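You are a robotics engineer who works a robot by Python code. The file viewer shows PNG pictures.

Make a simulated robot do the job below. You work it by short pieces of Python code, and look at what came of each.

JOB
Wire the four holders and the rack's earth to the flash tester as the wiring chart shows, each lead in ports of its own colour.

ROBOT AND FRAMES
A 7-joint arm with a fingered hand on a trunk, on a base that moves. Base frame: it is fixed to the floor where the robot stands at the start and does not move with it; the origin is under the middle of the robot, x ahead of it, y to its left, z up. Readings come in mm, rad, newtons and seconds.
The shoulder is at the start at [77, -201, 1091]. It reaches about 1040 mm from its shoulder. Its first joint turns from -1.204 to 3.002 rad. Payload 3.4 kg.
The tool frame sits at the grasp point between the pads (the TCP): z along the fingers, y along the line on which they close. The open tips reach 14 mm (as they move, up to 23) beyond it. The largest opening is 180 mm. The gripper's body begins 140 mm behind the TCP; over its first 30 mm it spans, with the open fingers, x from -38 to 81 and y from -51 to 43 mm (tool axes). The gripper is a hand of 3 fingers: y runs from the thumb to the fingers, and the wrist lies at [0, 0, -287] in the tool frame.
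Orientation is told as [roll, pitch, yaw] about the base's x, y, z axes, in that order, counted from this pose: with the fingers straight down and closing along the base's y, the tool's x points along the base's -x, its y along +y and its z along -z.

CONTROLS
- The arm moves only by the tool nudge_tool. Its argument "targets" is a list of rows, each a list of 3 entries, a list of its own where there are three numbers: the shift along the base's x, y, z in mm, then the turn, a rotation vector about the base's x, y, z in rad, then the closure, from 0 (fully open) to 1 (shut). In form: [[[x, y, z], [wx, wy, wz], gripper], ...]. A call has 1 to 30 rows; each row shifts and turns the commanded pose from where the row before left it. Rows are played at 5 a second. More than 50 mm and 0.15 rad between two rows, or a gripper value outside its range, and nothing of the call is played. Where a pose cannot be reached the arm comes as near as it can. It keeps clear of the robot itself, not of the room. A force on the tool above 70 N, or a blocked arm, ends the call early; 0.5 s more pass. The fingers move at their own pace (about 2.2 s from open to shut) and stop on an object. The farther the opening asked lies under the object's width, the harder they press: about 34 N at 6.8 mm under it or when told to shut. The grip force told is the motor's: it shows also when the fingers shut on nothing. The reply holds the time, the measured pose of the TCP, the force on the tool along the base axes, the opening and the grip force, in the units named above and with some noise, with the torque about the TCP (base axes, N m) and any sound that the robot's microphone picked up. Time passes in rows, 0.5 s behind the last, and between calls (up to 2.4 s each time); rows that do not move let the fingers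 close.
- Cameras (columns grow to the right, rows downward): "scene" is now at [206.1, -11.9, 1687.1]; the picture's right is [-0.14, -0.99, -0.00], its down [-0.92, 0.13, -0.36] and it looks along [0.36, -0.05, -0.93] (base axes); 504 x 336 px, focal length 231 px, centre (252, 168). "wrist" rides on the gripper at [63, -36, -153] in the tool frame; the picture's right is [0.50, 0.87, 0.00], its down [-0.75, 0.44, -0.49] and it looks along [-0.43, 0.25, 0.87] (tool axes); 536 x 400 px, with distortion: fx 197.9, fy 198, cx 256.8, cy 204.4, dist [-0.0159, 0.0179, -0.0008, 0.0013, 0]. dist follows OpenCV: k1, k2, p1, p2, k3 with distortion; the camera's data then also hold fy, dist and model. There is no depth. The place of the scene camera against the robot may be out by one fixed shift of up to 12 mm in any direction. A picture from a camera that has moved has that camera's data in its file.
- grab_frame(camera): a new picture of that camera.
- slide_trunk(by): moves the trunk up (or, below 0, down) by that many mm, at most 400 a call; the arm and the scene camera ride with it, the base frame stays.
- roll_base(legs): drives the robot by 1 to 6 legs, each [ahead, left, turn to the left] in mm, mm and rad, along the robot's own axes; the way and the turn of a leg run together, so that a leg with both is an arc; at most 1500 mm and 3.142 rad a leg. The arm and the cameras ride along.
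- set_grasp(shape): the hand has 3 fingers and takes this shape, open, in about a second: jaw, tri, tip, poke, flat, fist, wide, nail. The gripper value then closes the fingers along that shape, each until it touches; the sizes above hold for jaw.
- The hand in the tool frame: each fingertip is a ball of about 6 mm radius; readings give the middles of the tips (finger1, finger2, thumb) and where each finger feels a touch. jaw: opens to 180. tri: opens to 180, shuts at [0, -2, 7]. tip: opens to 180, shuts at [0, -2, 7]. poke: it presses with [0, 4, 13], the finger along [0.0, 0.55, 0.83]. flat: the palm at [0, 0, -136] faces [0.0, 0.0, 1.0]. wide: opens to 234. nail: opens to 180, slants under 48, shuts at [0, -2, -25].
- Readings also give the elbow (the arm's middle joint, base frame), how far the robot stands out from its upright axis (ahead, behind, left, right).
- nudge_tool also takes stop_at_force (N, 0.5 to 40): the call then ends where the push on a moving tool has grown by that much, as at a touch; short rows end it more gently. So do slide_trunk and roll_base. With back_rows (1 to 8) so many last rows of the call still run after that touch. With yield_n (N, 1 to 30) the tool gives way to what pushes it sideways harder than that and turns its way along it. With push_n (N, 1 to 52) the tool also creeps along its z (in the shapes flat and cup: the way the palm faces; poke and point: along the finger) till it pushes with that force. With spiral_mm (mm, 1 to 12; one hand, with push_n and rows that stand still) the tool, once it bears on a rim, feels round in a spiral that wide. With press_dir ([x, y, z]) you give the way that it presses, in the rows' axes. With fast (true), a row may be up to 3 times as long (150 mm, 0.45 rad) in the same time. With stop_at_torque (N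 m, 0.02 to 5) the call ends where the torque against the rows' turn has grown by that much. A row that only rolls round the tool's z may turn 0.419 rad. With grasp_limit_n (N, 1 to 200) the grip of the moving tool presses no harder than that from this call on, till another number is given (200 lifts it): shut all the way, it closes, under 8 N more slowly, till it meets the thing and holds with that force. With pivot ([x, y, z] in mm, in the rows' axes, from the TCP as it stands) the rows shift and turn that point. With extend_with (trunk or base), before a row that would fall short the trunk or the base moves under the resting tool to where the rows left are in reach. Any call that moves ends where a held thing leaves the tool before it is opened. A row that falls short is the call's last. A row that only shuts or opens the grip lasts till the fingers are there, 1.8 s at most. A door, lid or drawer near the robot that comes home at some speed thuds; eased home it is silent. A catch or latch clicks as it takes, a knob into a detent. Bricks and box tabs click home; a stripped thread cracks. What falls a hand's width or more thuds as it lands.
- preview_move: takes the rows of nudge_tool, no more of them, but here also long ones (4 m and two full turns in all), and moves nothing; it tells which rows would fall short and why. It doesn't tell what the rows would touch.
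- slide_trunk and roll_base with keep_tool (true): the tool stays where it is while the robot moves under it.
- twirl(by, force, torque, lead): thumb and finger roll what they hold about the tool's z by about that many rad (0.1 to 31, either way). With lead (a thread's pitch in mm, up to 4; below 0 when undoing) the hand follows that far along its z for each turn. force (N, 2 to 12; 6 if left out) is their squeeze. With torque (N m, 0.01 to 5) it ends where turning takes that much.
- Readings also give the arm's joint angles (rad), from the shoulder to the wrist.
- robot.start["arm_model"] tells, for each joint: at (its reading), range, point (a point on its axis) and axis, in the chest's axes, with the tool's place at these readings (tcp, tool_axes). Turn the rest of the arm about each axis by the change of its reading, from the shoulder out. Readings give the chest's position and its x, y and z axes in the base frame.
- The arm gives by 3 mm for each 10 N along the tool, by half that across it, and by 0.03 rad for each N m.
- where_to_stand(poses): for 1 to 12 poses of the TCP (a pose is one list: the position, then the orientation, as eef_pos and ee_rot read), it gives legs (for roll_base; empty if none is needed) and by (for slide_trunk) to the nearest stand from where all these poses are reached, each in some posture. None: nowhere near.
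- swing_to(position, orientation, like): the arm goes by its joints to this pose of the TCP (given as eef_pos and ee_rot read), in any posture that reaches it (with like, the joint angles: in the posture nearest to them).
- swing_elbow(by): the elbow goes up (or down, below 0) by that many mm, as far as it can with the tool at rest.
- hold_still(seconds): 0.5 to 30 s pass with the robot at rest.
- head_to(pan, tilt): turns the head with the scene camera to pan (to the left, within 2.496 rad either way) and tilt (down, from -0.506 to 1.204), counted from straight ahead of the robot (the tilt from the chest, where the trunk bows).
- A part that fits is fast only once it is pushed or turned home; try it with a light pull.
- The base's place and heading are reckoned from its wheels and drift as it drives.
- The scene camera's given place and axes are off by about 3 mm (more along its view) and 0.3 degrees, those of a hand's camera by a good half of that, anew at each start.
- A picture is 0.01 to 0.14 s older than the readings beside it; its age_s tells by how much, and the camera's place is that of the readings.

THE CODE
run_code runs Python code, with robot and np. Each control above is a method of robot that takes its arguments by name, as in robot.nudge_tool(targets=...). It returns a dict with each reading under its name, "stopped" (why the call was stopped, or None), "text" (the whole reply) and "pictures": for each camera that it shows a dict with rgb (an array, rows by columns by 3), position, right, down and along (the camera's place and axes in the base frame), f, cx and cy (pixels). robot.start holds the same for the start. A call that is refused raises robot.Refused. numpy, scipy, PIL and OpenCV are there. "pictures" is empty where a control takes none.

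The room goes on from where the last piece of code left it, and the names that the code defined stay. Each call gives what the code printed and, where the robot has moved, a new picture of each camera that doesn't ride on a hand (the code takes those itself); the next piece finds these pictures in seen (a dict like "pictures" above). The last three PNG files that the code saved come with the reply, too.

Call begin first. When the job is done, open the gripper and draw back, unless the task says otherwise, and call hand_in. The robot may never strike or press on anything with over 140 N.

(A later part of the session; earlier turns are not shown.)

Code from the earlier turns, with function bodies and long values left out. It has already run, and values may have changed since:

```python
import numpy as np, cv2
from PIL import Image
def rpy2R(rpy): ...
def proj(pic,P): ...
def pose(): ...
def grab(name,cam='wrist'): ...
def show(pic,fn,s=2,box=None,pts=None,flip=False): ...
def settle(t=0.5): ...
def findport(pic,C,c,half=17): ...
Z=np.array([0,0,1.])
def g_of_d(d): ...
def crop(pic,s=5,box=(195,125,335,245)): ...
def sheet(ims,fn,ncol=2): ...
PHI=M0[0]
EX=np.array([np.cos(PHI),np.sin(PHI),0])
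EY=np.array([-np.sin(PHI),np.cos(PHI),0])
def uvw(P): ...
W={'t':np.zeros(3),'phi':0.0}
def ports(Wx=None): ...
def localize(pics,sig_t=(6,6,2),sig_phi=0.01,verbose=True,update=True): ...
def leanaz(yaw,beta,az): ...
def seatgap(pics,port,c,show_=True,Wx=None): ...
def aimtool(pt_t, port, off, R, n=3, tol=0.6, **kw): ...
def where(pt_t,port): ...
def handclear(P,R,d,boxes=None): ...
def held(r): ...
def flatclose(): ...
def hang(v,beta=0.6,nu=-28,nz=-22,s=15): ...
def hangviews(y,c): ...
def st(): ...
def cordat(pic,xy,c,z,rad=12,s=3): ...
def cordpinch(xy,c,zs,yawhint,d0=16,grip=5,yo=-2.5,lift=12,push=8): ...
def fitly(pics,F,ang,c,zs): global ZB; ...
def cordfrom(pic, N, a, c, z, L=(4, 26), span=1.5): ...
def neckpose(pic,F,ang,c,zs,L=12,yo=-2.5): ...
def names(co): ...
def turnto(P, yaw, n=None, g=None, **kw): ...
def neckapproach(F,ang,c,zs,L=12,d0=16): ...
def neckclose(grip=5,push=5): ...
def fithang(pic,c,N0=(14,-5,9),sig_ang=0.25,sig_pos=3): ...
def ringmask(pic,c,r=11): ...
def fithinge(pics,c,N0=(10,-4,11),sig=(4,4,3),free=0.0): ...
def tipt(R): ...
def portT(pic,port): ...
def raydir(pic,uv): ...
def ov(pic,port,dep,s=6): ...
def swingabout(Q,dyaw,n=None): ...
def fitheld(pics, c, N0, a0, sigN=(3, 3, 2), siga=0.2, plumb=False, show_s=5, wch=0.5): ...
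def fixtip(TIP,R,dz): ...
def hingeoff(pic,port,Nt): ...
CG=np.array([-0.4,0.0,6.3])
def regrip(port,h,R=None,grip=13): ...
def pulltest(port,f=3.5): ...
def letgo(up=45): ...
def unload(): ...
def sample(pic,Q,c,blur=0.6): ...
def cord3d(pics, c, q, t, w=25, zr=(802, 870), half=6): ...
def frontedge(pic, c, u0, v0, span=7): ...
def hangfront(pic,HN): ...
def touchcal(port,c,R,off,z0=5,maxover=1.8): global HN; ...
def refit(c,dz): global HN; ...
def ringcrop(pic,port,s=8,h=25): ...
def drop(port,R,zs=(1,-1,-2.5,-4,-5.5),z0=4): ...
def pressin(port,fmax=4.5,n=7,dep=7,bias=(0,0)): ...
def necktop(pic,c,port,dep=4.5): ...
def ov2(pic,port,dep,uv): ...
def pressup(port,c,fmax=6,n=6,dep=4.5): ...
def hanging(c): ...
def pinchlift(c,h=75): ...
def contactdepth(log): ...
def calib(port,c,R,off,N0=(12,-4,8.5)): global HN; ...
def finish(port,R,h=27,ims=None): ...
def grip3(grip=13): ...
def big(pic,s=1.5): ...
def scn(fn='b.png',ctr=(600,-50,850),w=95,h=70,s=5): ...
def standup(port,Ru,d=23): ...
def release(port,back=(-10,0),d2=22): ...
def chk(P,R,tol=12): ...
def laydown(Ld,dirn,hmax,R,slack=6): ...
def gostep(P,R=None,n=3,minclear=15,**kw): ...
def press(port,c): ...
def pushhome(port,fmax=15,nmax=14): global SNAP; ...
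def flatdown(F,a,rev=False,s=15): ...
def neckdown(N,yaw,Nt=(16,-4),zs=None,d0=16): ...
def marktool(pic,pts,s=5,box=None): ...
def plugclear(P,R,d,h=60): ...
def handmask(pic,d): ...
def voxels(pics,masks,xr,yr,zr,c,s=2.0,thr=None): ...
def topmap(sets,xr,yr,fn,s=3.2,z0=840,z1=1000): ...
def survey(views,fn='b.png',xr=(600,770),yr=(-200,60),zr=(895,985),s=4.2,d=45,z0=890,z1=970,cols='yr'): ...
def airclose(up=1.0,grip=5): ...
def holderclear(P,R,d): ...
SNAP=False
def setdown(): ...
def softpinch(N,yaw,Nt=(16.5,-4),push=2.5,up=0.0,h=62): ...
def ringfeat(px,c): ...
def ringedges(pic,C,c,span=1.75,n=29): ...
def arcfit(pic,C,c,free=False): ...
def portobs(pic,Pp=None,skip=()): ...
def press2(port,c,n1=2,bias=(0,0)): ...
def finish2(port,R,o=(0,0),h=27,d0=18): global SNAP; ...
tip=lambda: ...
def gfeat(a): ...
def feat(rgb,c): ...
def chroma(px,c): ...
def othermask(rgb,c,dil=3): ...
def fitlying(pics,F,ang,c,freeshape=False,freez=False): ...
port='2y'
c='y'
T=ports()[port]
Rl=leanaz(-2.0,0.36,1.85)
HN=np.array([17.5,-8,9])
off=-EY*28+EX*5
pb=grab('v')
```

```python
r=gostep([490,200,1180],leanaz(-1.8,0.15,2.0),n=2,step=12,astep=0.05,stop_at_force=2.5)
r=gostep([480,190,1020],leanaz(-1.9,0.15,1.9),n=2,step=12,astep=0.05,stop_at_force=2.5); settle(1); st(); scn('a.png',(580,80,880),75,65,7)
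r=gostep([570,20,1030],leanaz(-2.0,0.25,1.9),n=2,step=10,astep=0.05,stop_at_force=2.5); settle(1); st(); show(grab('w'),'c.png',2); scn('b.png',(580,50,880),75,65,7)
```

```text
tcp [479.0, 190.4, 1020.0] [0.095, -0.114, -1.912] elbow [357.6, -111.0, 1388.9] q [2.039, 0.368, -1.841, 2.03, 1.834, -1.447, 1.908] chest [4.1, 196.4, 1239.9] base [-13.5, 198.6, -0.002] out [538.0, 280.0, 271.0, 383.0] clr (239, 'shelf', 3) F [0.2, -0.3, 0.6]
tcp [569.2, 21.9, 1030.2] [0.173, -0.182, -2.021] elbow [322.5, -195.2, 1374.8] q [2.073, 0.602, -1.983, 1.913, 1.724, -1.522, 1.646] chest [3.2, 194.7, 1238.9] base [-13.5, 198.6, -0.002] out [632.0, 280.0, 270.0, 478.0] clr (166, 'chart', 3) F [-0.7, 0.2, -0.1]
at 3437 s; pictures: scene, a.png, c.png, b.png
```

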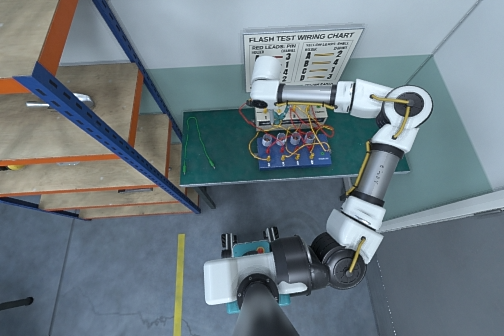

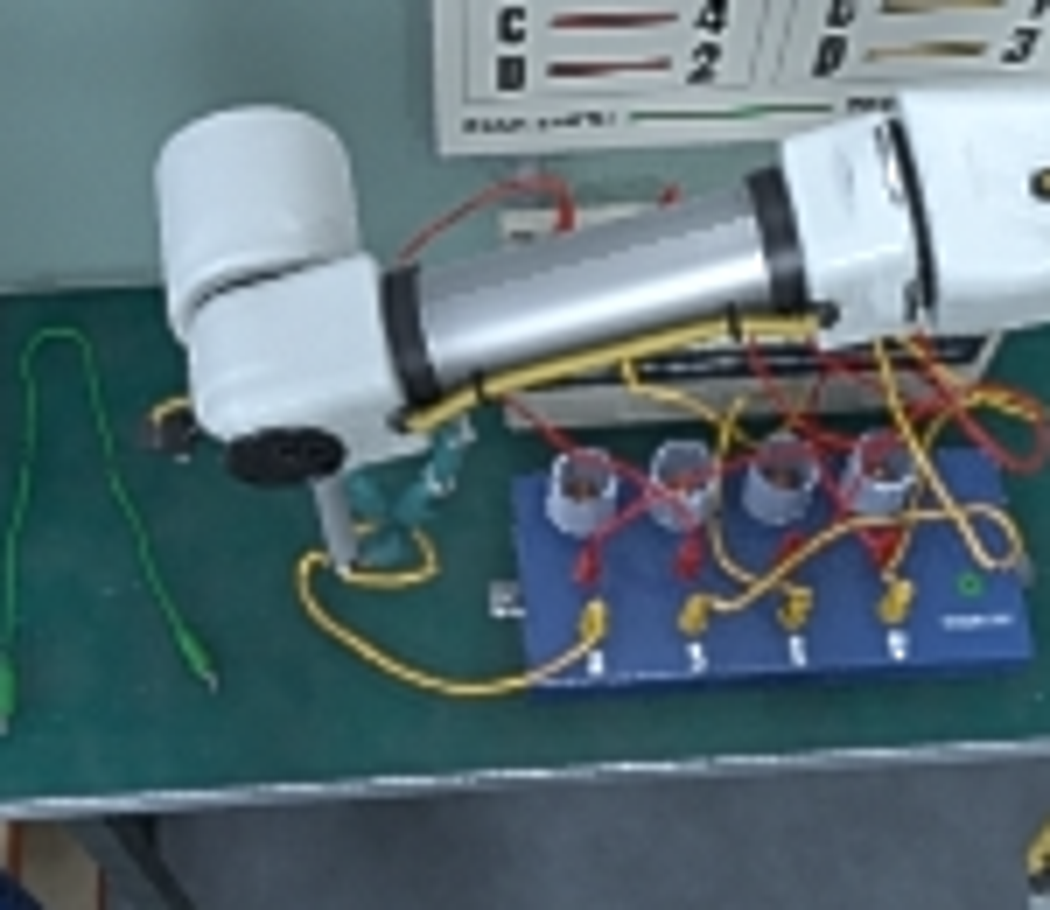

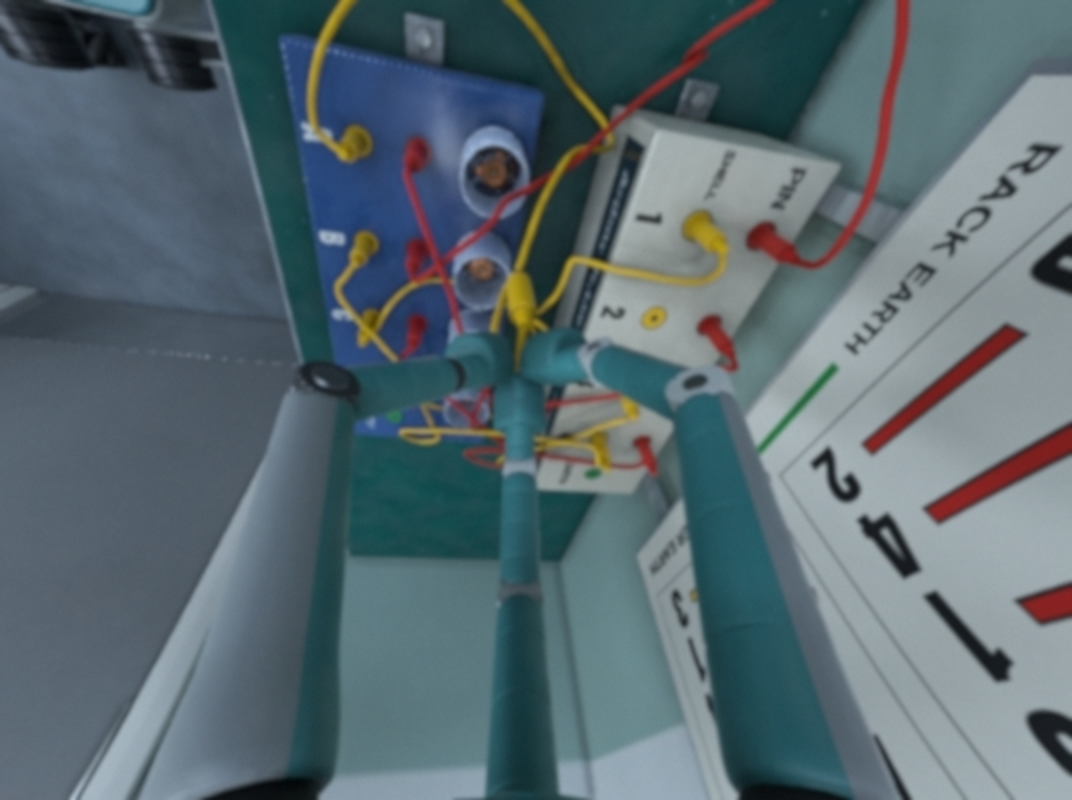

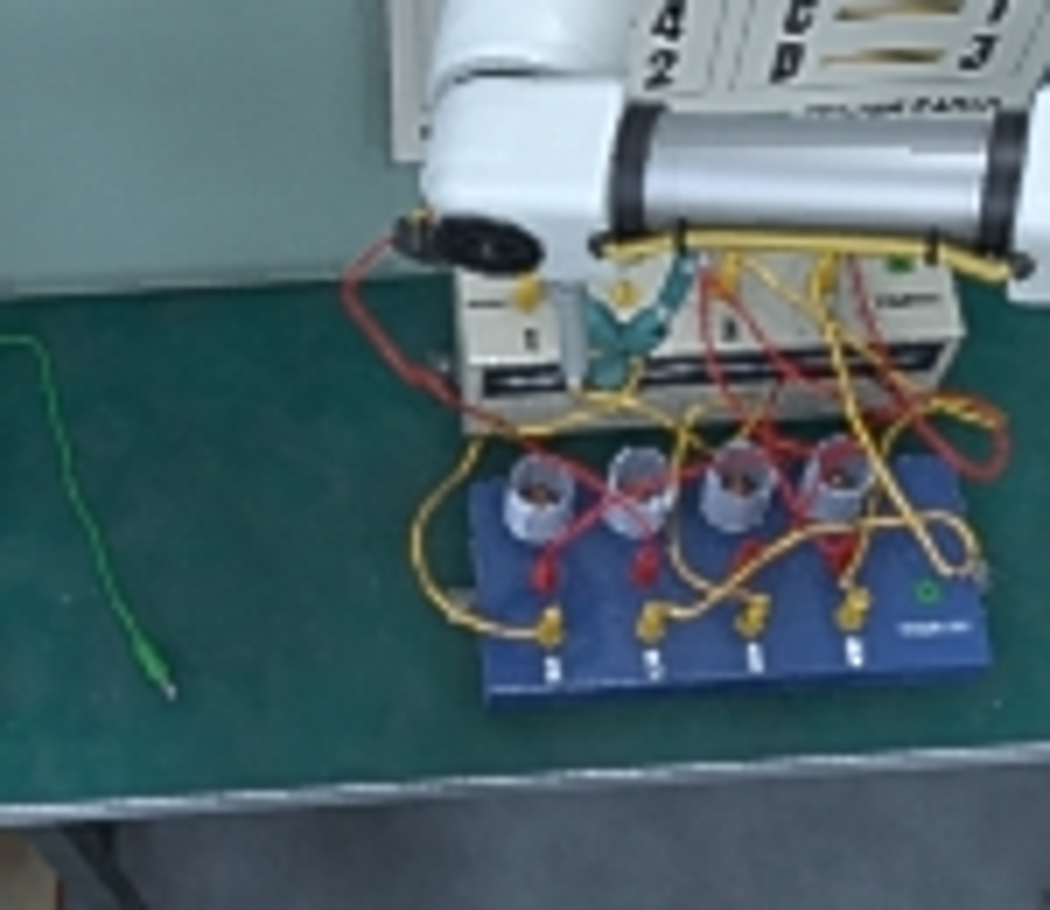

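```python
off=-EY*23-EX*4
for P_ in (T+Z*36-Rl@HN,T+Z*53+off-Rl@HN): print(handclear(P_,Rl,7),plugclear(P_,Rl,7,h=45))
r=gostep(T+off+Z*120-Rl@HN,Rl,n=2,step=10,astep=0.05,stop_at_force=2.5); settle(0.6); localize([grab('q')]); T=ports()[port]
r=gostep(T+off+Z*80-Rl@HN,Rl,n=1,step=8,stop_at_force=2.5); settle(0.8); localize([grab('q')]); T=ports()[port]; st(); show(grab('w'),'c.png',2); scn('b.png',(600,0,880),65,55,8)
```

```text
(31.9, 'chart') (21.7, '2r')
(35.8, 'chart') (14.8, '3y')
ports [['2y']] shift [ 0.052  0.876 -0.031  0.   ] rms px 0.0
ports [['2y']] shift [ 1.194  0.934 -0.024  0.   ] rms px 0.0
tcp [683.3, -56.6, 993.5] [0.236, -0.273, -2.033] elbow [355.8, -162.2, 1338.6] q [1.955, 0.501, -2.065, 1.503, 1.607, -1.499, 1.358] chest [5.7, 194.8, 1234.7] base [-13.5, 198.6, -0.002] out [744.0, 280.0, 270.0, 451.0] clr (52, 'chart', 4) F [-0.2, 0.2, 0.0]
at 3447 s; pictures: scene, c.png, b.png
```

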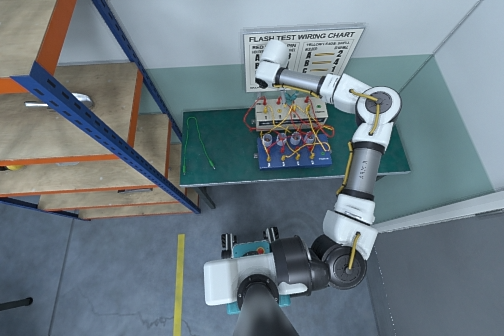

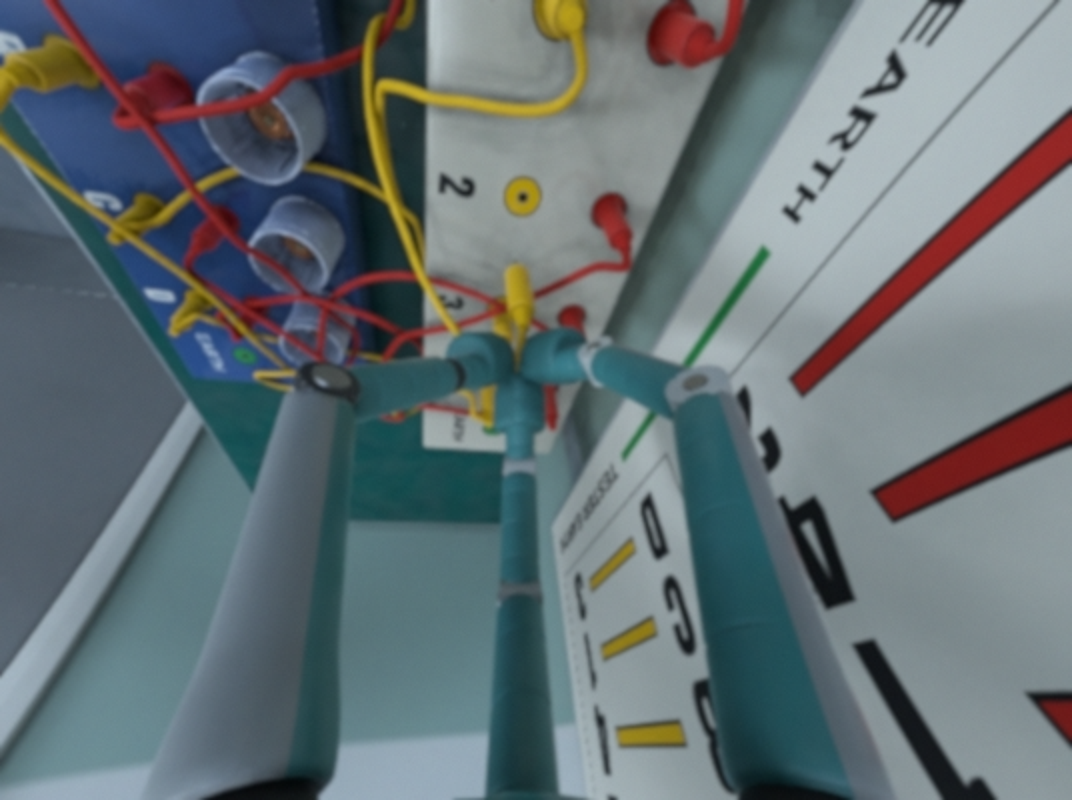

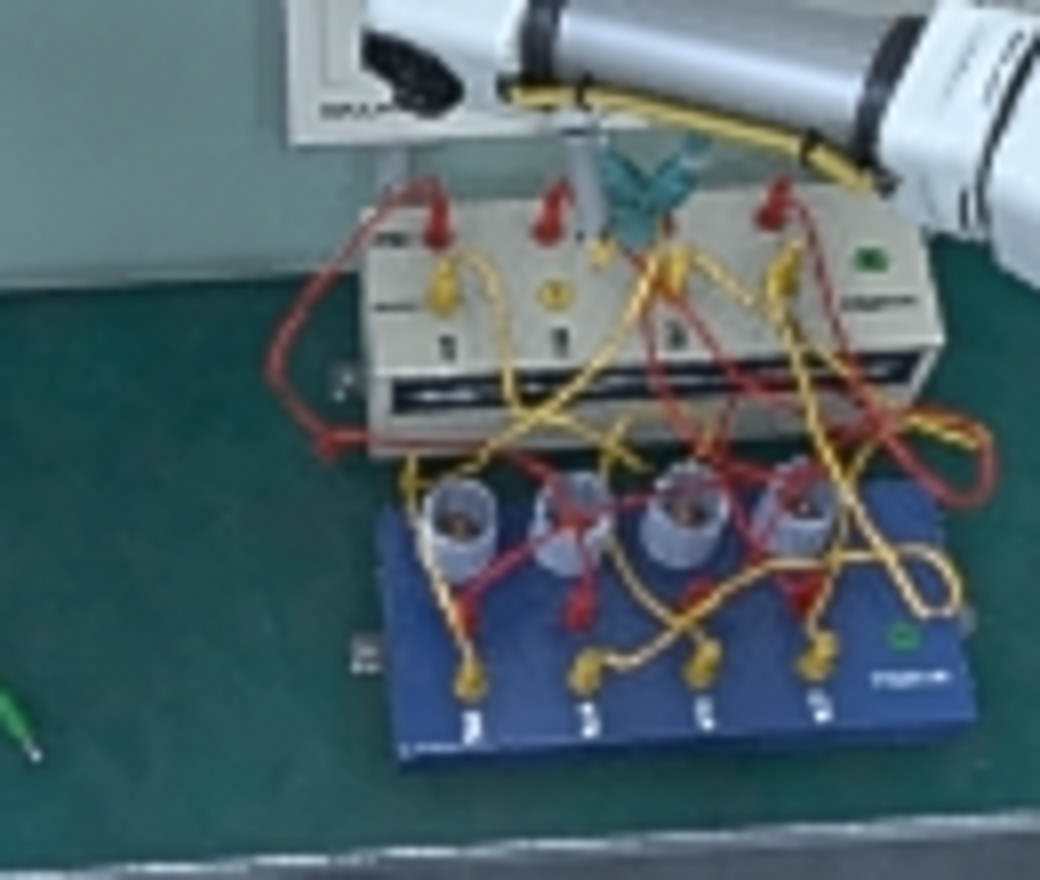

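```python
ARC={port}; ims=calib(port,c,Rl,off,N0=tuple(HN)); sheet([cv2.resize(i,(400,400)) for i in ims],'a.png',3); localize([grab('q')])
tip=lambda: HN+pose()[1].T@(-Z*54)
d,pic=aimtool(tip(),port,Z*7,Rl,n=1,tol=1); d,pic=aimtool(tip(),port,Z*4,Rl,n=3,tol=0.5); settle(1.0); d,pic=where(tip(),port); print(d,[o[0] for o in portobs(pic)]); show(pic,'c.png',2); Image.fromarray(ov(pic,port,-4)).save('b.png')
```

```text
hinge [18.1 -8.2  9. ] 0.62
model 257.6 132.2 seen [257.4 132.1]
[ 1.58 -0.08  0.1  -0.5 ]
[ 0.39 -0.03 -0.    0.  ]
[-1.74  0.44  0.8   0.3 ]
contact at -0.58
hinge [18.2 -8.2  8.7] -> [18.2 -8.2  8.7] 0.59
ports [['2y']] shift [-0.308 -1.59   0.067 -0.   ] rms px 0.0
[-0.094  0.759  4.4  ] ['2y']
at 3464 s; pictures: scene, a.png, c.png, b.png
```

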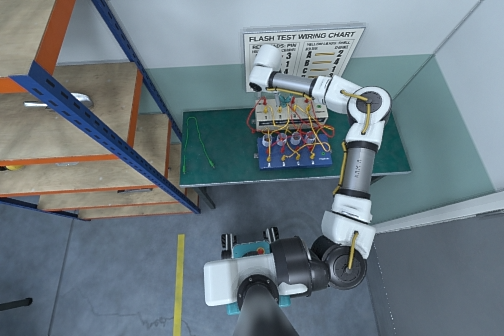

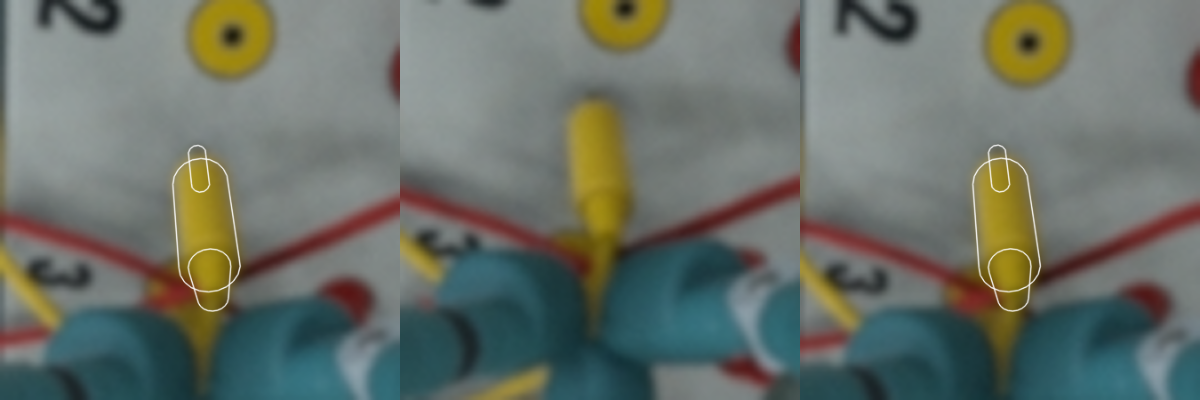

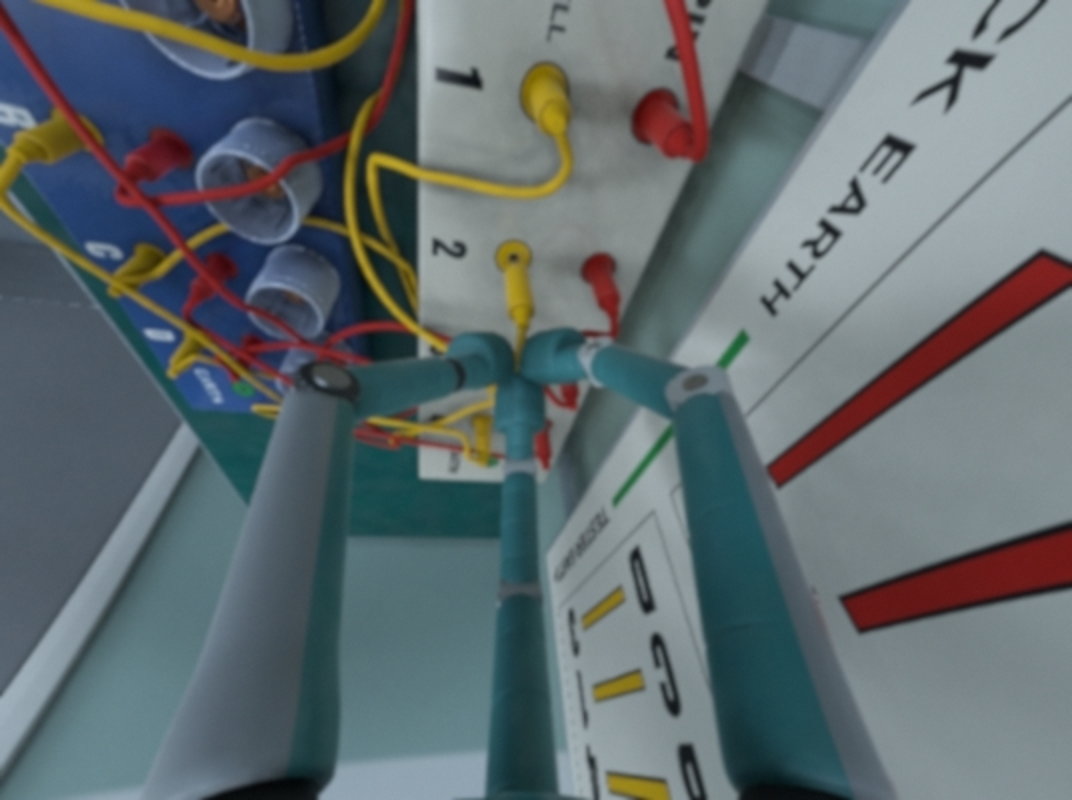

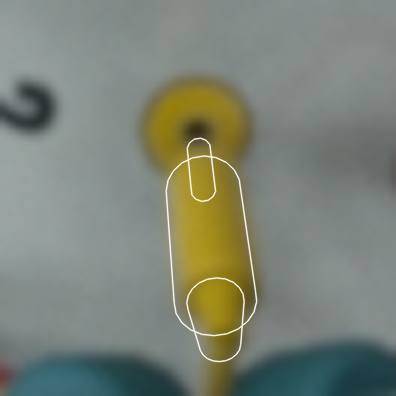

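```python
r,d,pic,im2=drop(port,Rl); sheet([cv2.resize(i,(300,300)) for i in im2],'b.png',3); Image.fromarray(cv2.resize(ov(pic,port,3.5),(600,600))).save('a.png'); st()
```

```text
[-0.51  0.17  4.02]
[-0.04  0.09  1.02] [-0.3, 0.2, 0.2]
[ 0.21 -0.83  0.4 ] [-0.7, -0.6, -0.3]
[ 0.16 -0.67 -1.57] [-0.3, 0.1, 0.0]
[-1.55 -0.51 -6.59] [0.0, -0.4, 0.5]
[-1.29 -0.02 -5.1 ] [-1.0, -0.2, 0.6]
tcp [684.3, -34.7, 964.4] [0.237, -0.275, -2.032] elbow [364.9, -146.8, 1321.4] q [1.915, 0.457, -2.07, 1.489, 1.593, -1.473, 1.396] chest [6.6, 195.2, 1232.9] base [-13.5, 198.6, -0.002] out [746.0, 280.0, 270.0, 435.0] clr (51, 'chart', 4) F [-1.0, -0.2, 0.6]
at 3473 s; pictures: scene, b.png, a.png
```

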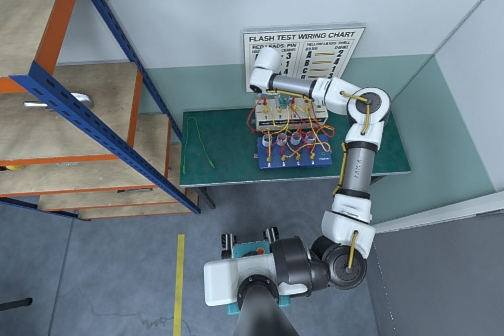

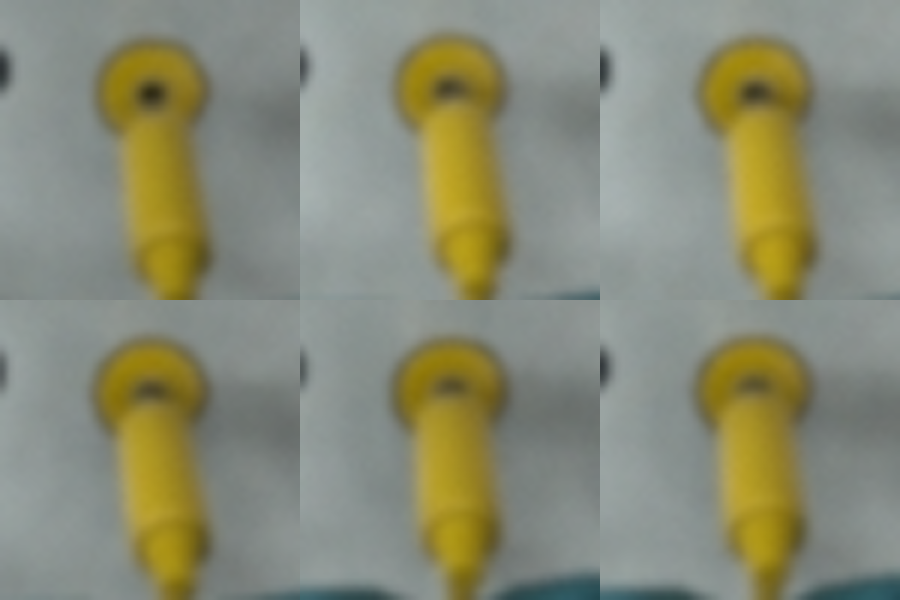

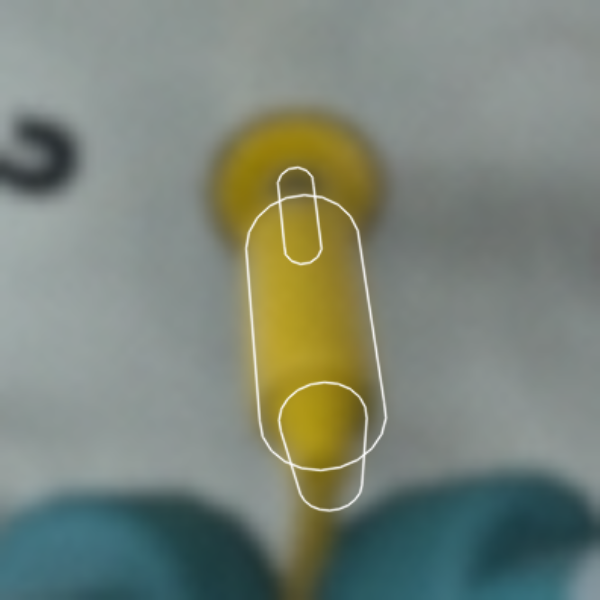

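```python
r,pic=press2(port,c,n1=3); st()
```

```text
[ 0.5  0.2 -8.8] [-0.5, 0.0, 0.7] None
[ -0.3   1.2 -11.3] [0.8, -0.6, 0.7] None
[  1.9  -0.1 -13.5] [0.2, -0.3, 0.3] None
0 off [ 1.5 -1.8] h 55.4 [0.2, -0.3, 0.3] None
1 off [-1.3 -2.5] h 54.2 [0.1, -0.5, 0.0] None
2 off [ 0.3 -1.3] h 52.8 [0.2, -0.5, 1.0] None
3 off [0.5 1.3] h 50.1 [0.3, -0.4, 1.3] None
4 off [0.4 2.4] h 48.9 [-0.1, -0.4, 0.0] None
5 off [0.7 0.5] h 47.3 [0.3, -0.1, 0.3] None
6 off [-1.1 -1.7] h 44.9 [-0.3, 0.1, 0.6] None
7 off [-0.2 -0.5] h 42.6 [0.4, -0.7, 0.7] None
8 off [-1.  -3.3] h 39.3 [0.3, -0.3, 1.7] None
0 off [-0.7 -4.9] h 39.3 [0.3, -0.3, 1.7] None
1 off [-0.6 -1.6] h 39.2 [0.2, -0.5, 1.9] [None, None, [3.6, -6.8, 4.7]]
2 off [0.2 0.9] h 39.0 [-0.4, -0.5, 2.8] [[6.0, 1.7, 5.1], None, [3.7, -6.2, 5.6]]
3 off [1.9 0.3] h 36.8 [-0.1, -0.3, 4.8] [[6.7, 1.2, 4.1], None, [4.3, -5.9, 6.1]]
4 off [-0.4  2.9] h 35.4 [-0.8, 0.0, 2.6] [[6.5, 1.9, 3.5], None, [3.6, -6.2, 6.4]]
5 off [-1.3  1.2] h 33.6 [0.9, -0.9, 3.9] [[6.4, 2.0, 4.3], None, [4.3, -6.0, 5.1]]
tcp [686.1, -29.2, 934.2] [0.235, -0.275, -2.031] elbow [373.7, -139.9, 1306.4] q [1.874, 0.44, -2.089, 1.475, 1.571, -1.433, 1.417] chest [5.8, 195.5, 1231.1] base [-13.5, 198.6, -0.002] out [747.0, 280.0, 270.0, 429.0] clr (50, 'chart', 3) F [0.9, -0.9, 3.9]
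at 3498 s; pictures: scene, a.png
```

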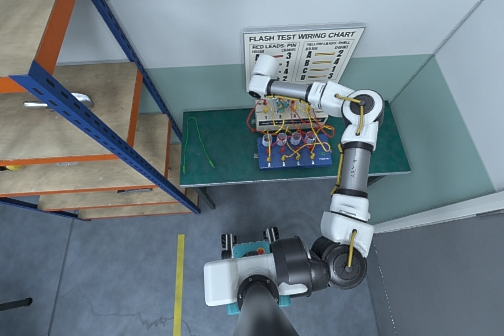

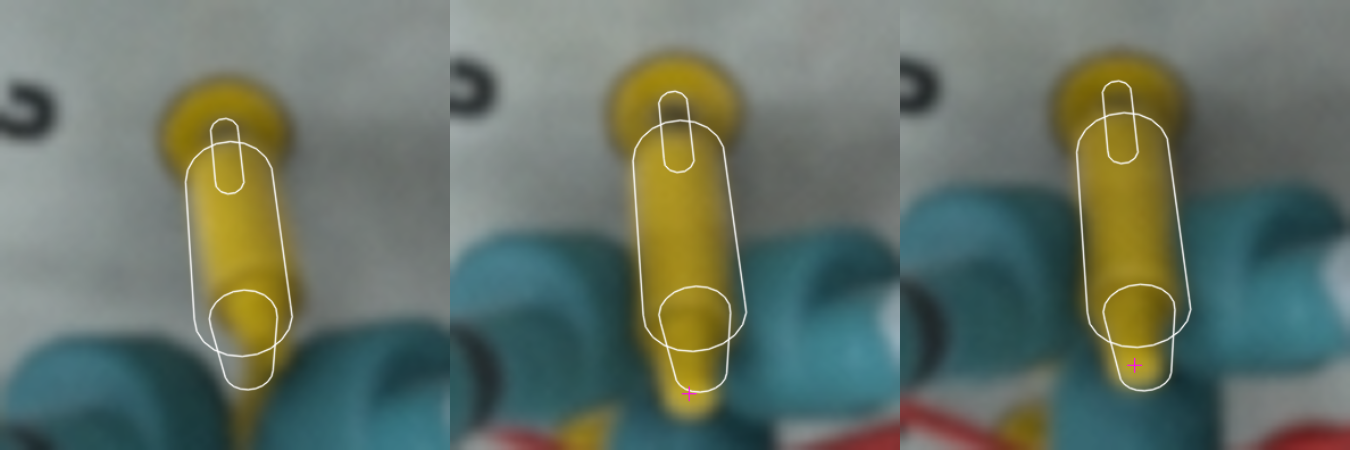

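```python
r,pic,im3=pressup(port,c,n=2,dep=6,fmax=5)
Ru=leanaz(-1.75,0.08,np.pi+PHI); print(plugclear(T+Z*17-Ru@CG,Ru,17,h=48),handclear(T+Z*17-Ru@CG,Ru,17))
pic,im2=standup(port,Ru,d=17); sheet([cv2.resize(i,(450,450)) for i in im3[-1:]+im2],'a.png',3); st(); show(pic,'b.png',2); localize([pic]); print(necktop(pic,c,port,6)[0])
```

```text
0 off [-1.3  1. ] h 33.6 [0.9, -0.9, 3.9] [[6.4, 2.0, 4.3], None, [4.3, -6.0, 5.1]]
1 off [-0.4 -0.7] h 33.3 [-0.4, -0.2, 5.0] [None, None, [3.4, -5.8, 5.8]]
2 off [ 0.4 -0.2] h 31.7 [0.5, -1.6, 5.9] [None, None, [3.9, -6.1, 5.1]]
(20.6, '3y') (6.1, 'tester')
[0.1, 1.0, 0.0] None
tcp [687.0, -18.9, 953.7] [0.084, 0.009, -1.752] elbow [345.8, -195.8, 1305.8] q [1.909, 0.606, -1.972, 1.489, 1.758, -1.311, 1.004] chest [7.5, 194.6, 1221.4] base [-13.4, 198.6, -0.002] out [743.0, 280.0, 270.0, 485.0] clr (44, 'chart', 3) F [0.1, 1.0, 0.0]
ports [[]] shift [0. 0. 0. 0.] rms px None
[-0.734 -8.787]
at 3506 s; pictures: scene, a.png, b.png
```

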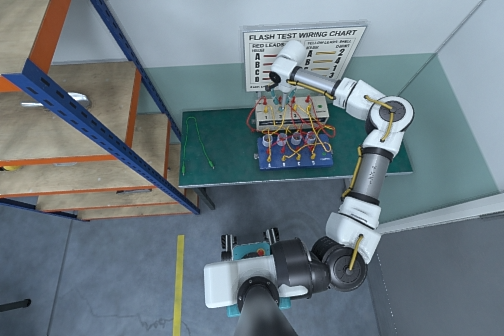

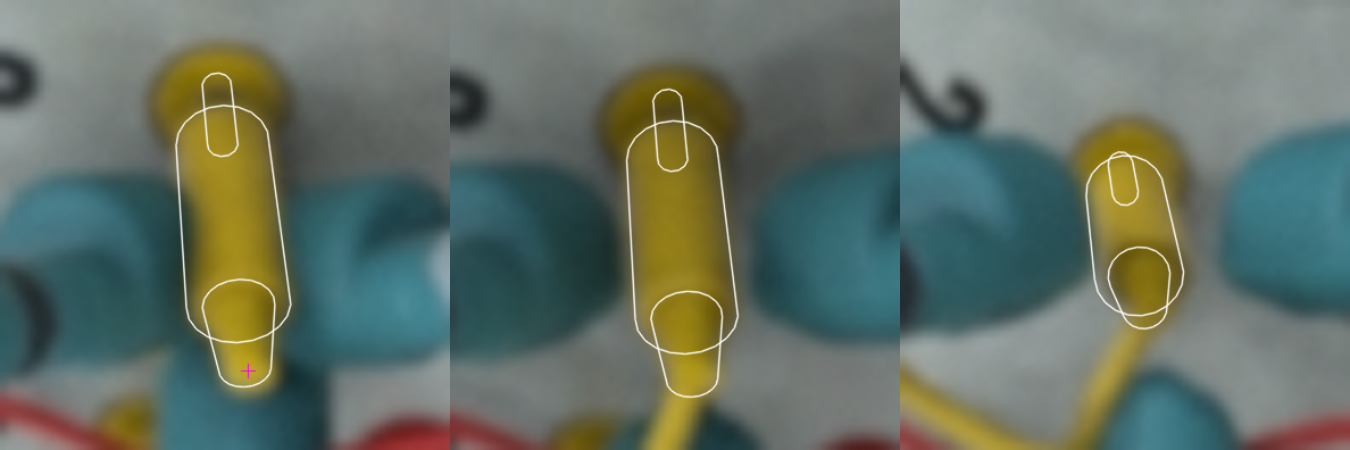

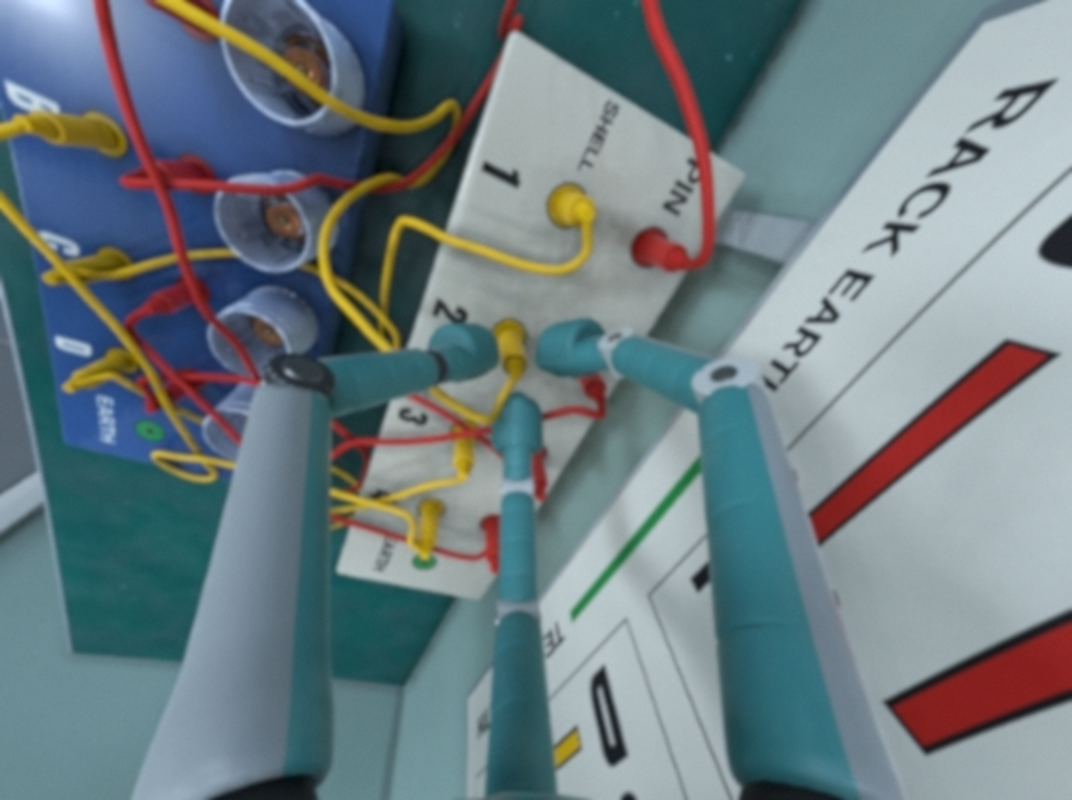

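```python
W['t']=W['t']+np.array([0.7,0,0])
ok,ims=finish2(port,Ru,o=(-0.5,0)); print(ok,SNAP); sheet([cv2.resize(i,(400,400)) for i in ims],'a.png',3)
if ok and SNAP:
    r=release(port,back=(-8,0),d2=18); pic=grab('w'); show(pic,'b.png',2); sheet(seatgap([pic],port,c),'c.png',2)
st()
```

```text
[ 0.1 -0.4 -0.5] [-0.3, 0.2, -0.1]
F [-1.5, 1.2, 0.0] w 7.1 gf 13.0 tips [[9, 4, 6], [-9, 4, 8], [0, -8, 7]] touch [[6.0, 4.2, 6.7], [-6.0, 3.9, 6.8], [0.1, -3.5, 7.2]] 
start [-0.4  0.2 26.3] [-1.6, 0.3, 0.3]
25.3/0.4 24.8/4.4 24.1/7.0 23.0/9.5 21.4/11.7 21.0/13.7 17.6/11.5* 17.2/15.0 16.6/19.0 snap True side [-1.9, -0.6] [-1.5  0.8]
True True
[0.1, 0.4, 0.2] 
[0.3, 0.4, 0.2] 
[-0.9, -0.3, -0.3] 
tcp [671.8, -18.6, 1006.9] [0.083, 0.01, -1.751] elbow [332.6, -208.0, 1326.7] q [1.988, 0.634, -1.937, 1.536, 1.799, -1.395, 1.018] chest [8.5, 194.5, 1220.3] base [-13.5, 198.6, -0.002] out [730.0, 280.0, 270.0, 493.0] clr (57, 'chart', 3) F [-0.9, -0.3, -0.3]
at 3536 s; pictures: scene, a.png, b.png, c.png
```

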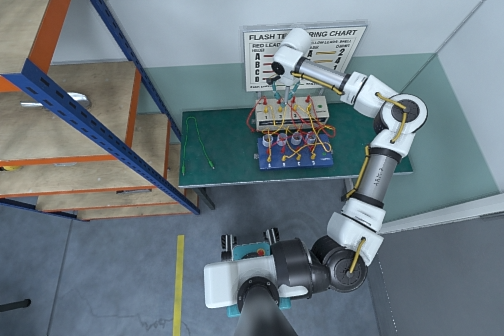

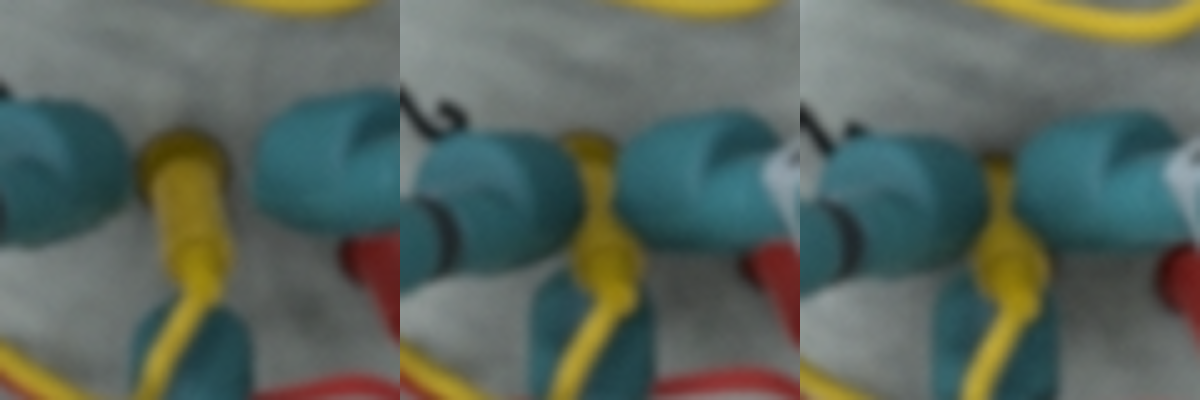

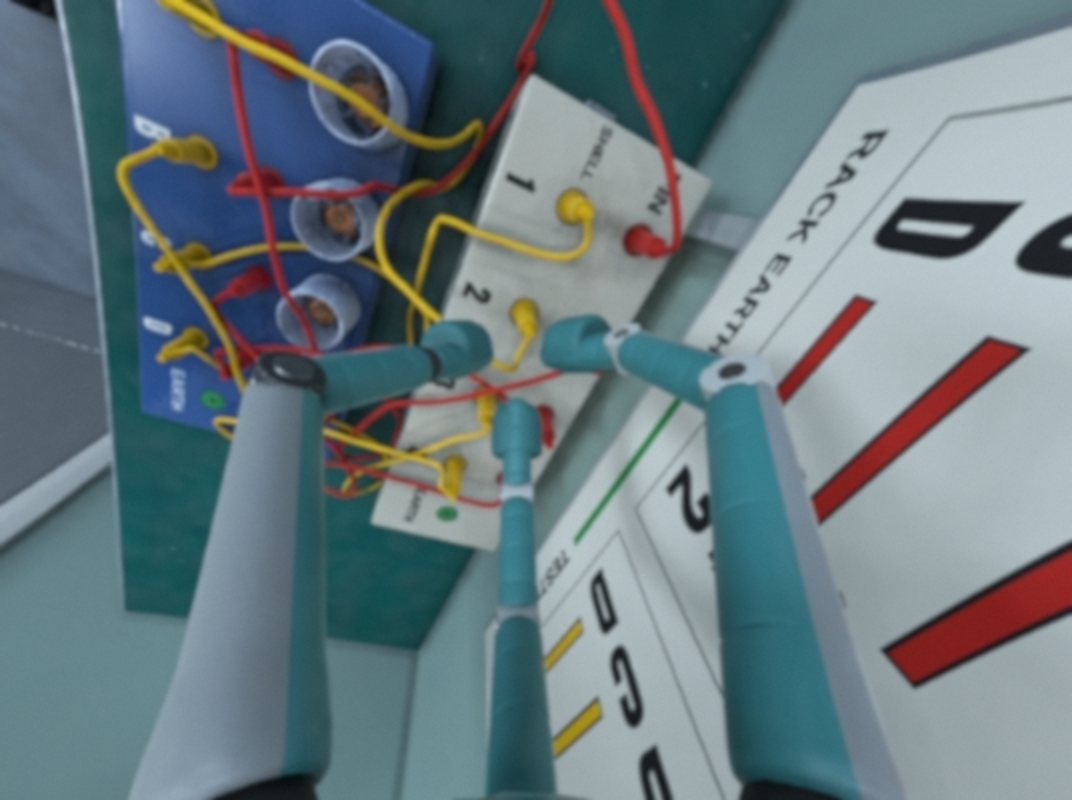

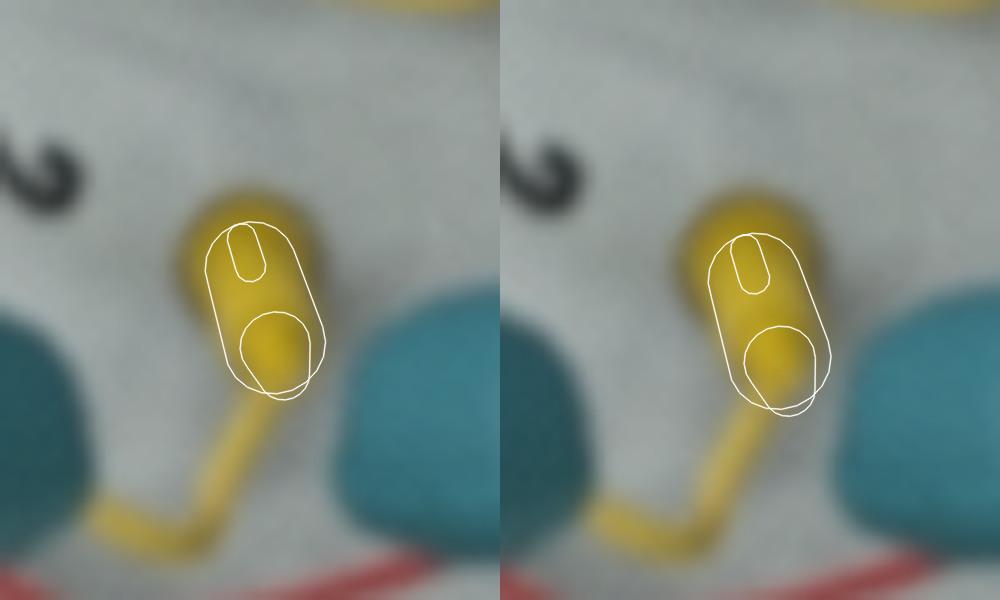

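```python
ARC=set()
r=gostep([620,-60,1060],rpy2R([0,0,-1.2]),n=1,step=25,g=g_of_d(45)); r=gostep([520,-190,1020],rpy2R([0,0,-0.3]),n=2,step=25); st()
views=[([520,-190,990],rpy2R([0,0,-0.3])),([470,-150,980],rpy2R([0,0,-0.3])),([500,-260,980],rpy2R([0,0,0.3])),([470,-240,980],rpy2R([0,0,0.9])),([540,-220,990],rpy2R([0,0,0.9]))]
VP,sets=survey(views,'b.png',xr=(420,620),yr=(-300,-100),zr=(830,950),s=4.5,z0=830,z1=940)
sheet([p_['rgb'] for p_ in VP],'a.png',3); localize(VP); st(); print(ports()['Rg'],ports()['Tg'])
```

```text
tcp [516.5, -186.2, 1019.7] [0.002, 0.004, -0.299] elbow [184.3, -343.3, 1297.2] q [2.032, 1.173, -1.873, 1.932, 1.747, -1.599, -0.538] chest [4.5, 191.6, 1232.6] base [-13.5, 198.6, -0.002] out [611.0, 280.0, 270.0, 628.0] clr (181, 'chart', 3) F [0.5, 0.2, -0.5]
ports [['Tg'], ['Tg'], ['Tg'], [], []] shift [-0.833  1.543 -2.007 -0.   ] rms px 0.34
tcp [540.2, -219.2, 991.8] [-0.002, 0.001, 0.904] elbow [189.7, -343.5, 1289.3] q [1.969, 1.164, -1.897, 1.826, 1.696, -1.541, -1.841] chest [4.7, 192.8, 1235.7] base [-13.4, 198.6, -0.002] out [624.0, 280.0, 270.0, 627.0] clr (157, 'chart', 3) F [-0.3, -0.3, -0.3]
[ 467.178 -194.31   835.158] [ 687.287 -209.983  899.289]
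at 3549 s; pictures: scene, b.png, a.png
```

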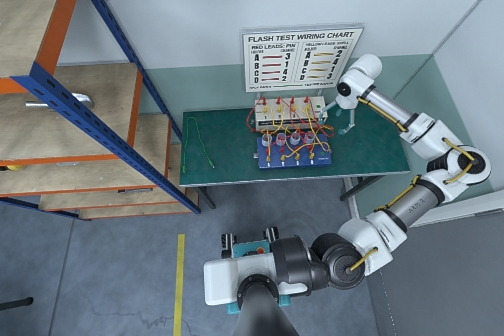

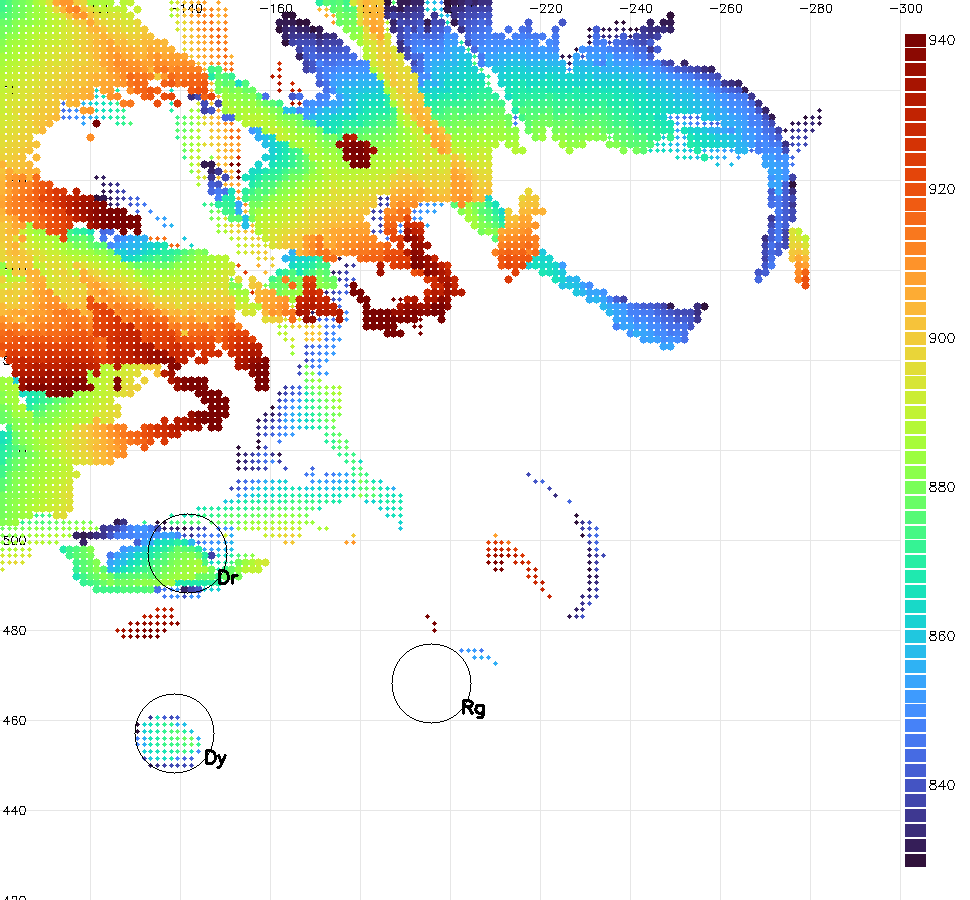

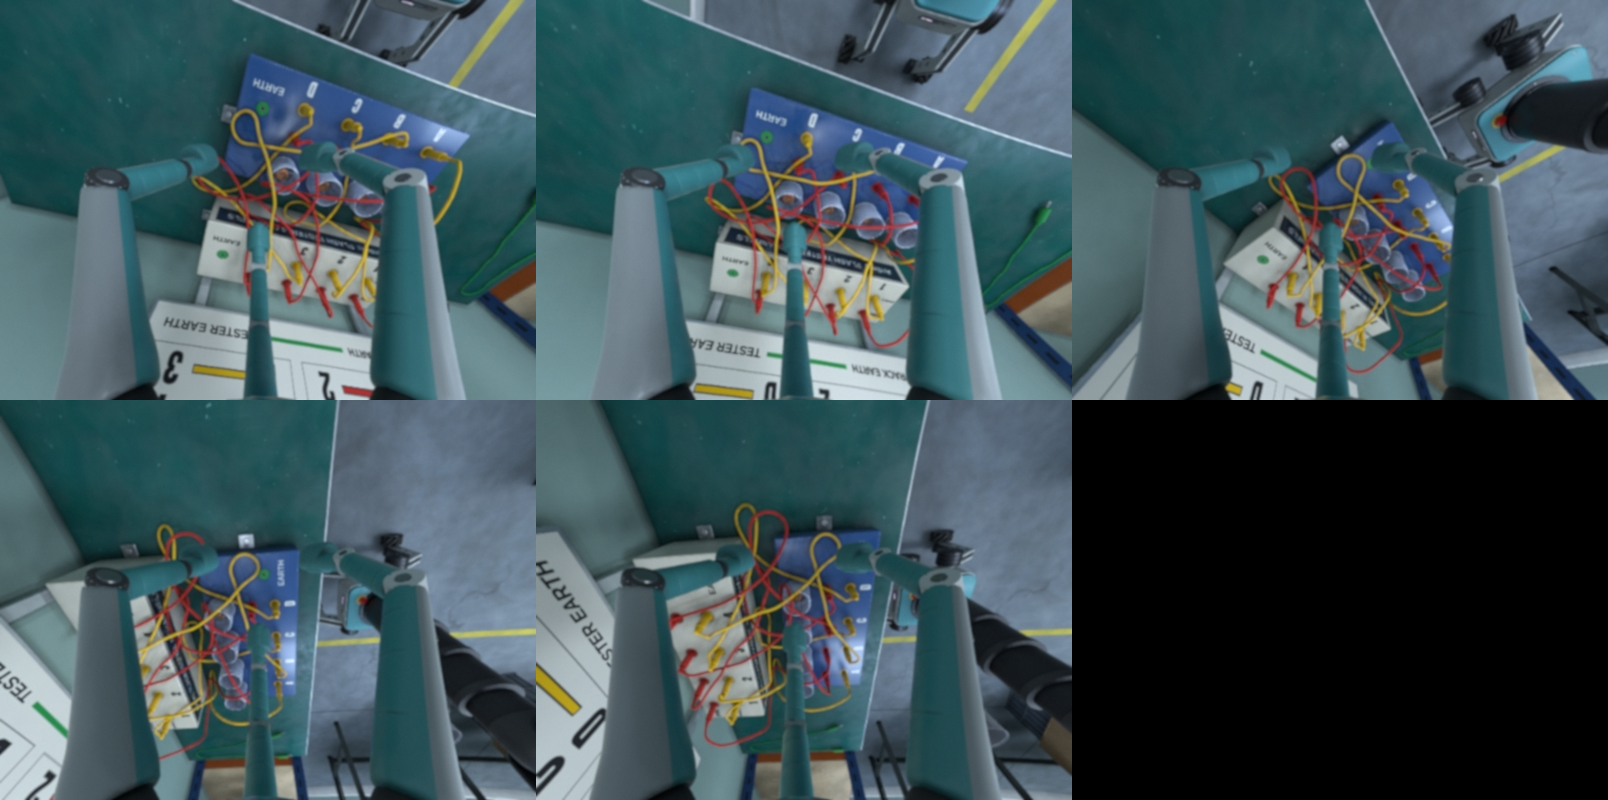

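```python
W['t']=W['t']-np.array([-0.833,1.543,-2.007])
ims=[]
for p_ in VP:
    for n in ('Rg','Tg'):
        f=findport(p_,ports()[n],'g'); print(n,None if f is None else ((f[0]-ports()[n]).round(1),np.round(f[1],1)))
    u,v=proj(p_,ports()['Rg']+[10,-10,0])[0].astype(int); ims.append(crop(p_,6,(u-40,v-40,u+40,v+40)))
sheet(ims,'a.png',3)
```

```text
Rg (array([-1.8,  2.5,  0. ]), array([8.1, 8.2]))
Tg (array([-3. ,  2.8,  0. ]), array([8.9, 9.4]))
Rg (array([-1.9,  1.5,  0. ]), array([7.9, 8.1]))
Tg (array([-3.1,  1.7,  0. ]), array([8.8, 9.5]))
Rg (array([ 2. , -1.9,  0. ]), array([5.9, 7.8]))
Tg (array([-3.1,  0.4,  0. ]), array([8.8, 9.4]))
Rg (array([-1. , -0.1,  0. ]), array([7.8, 8.8]))
Tg None
Rg None
Tg None
at 3549 s; pictures: a.png
```

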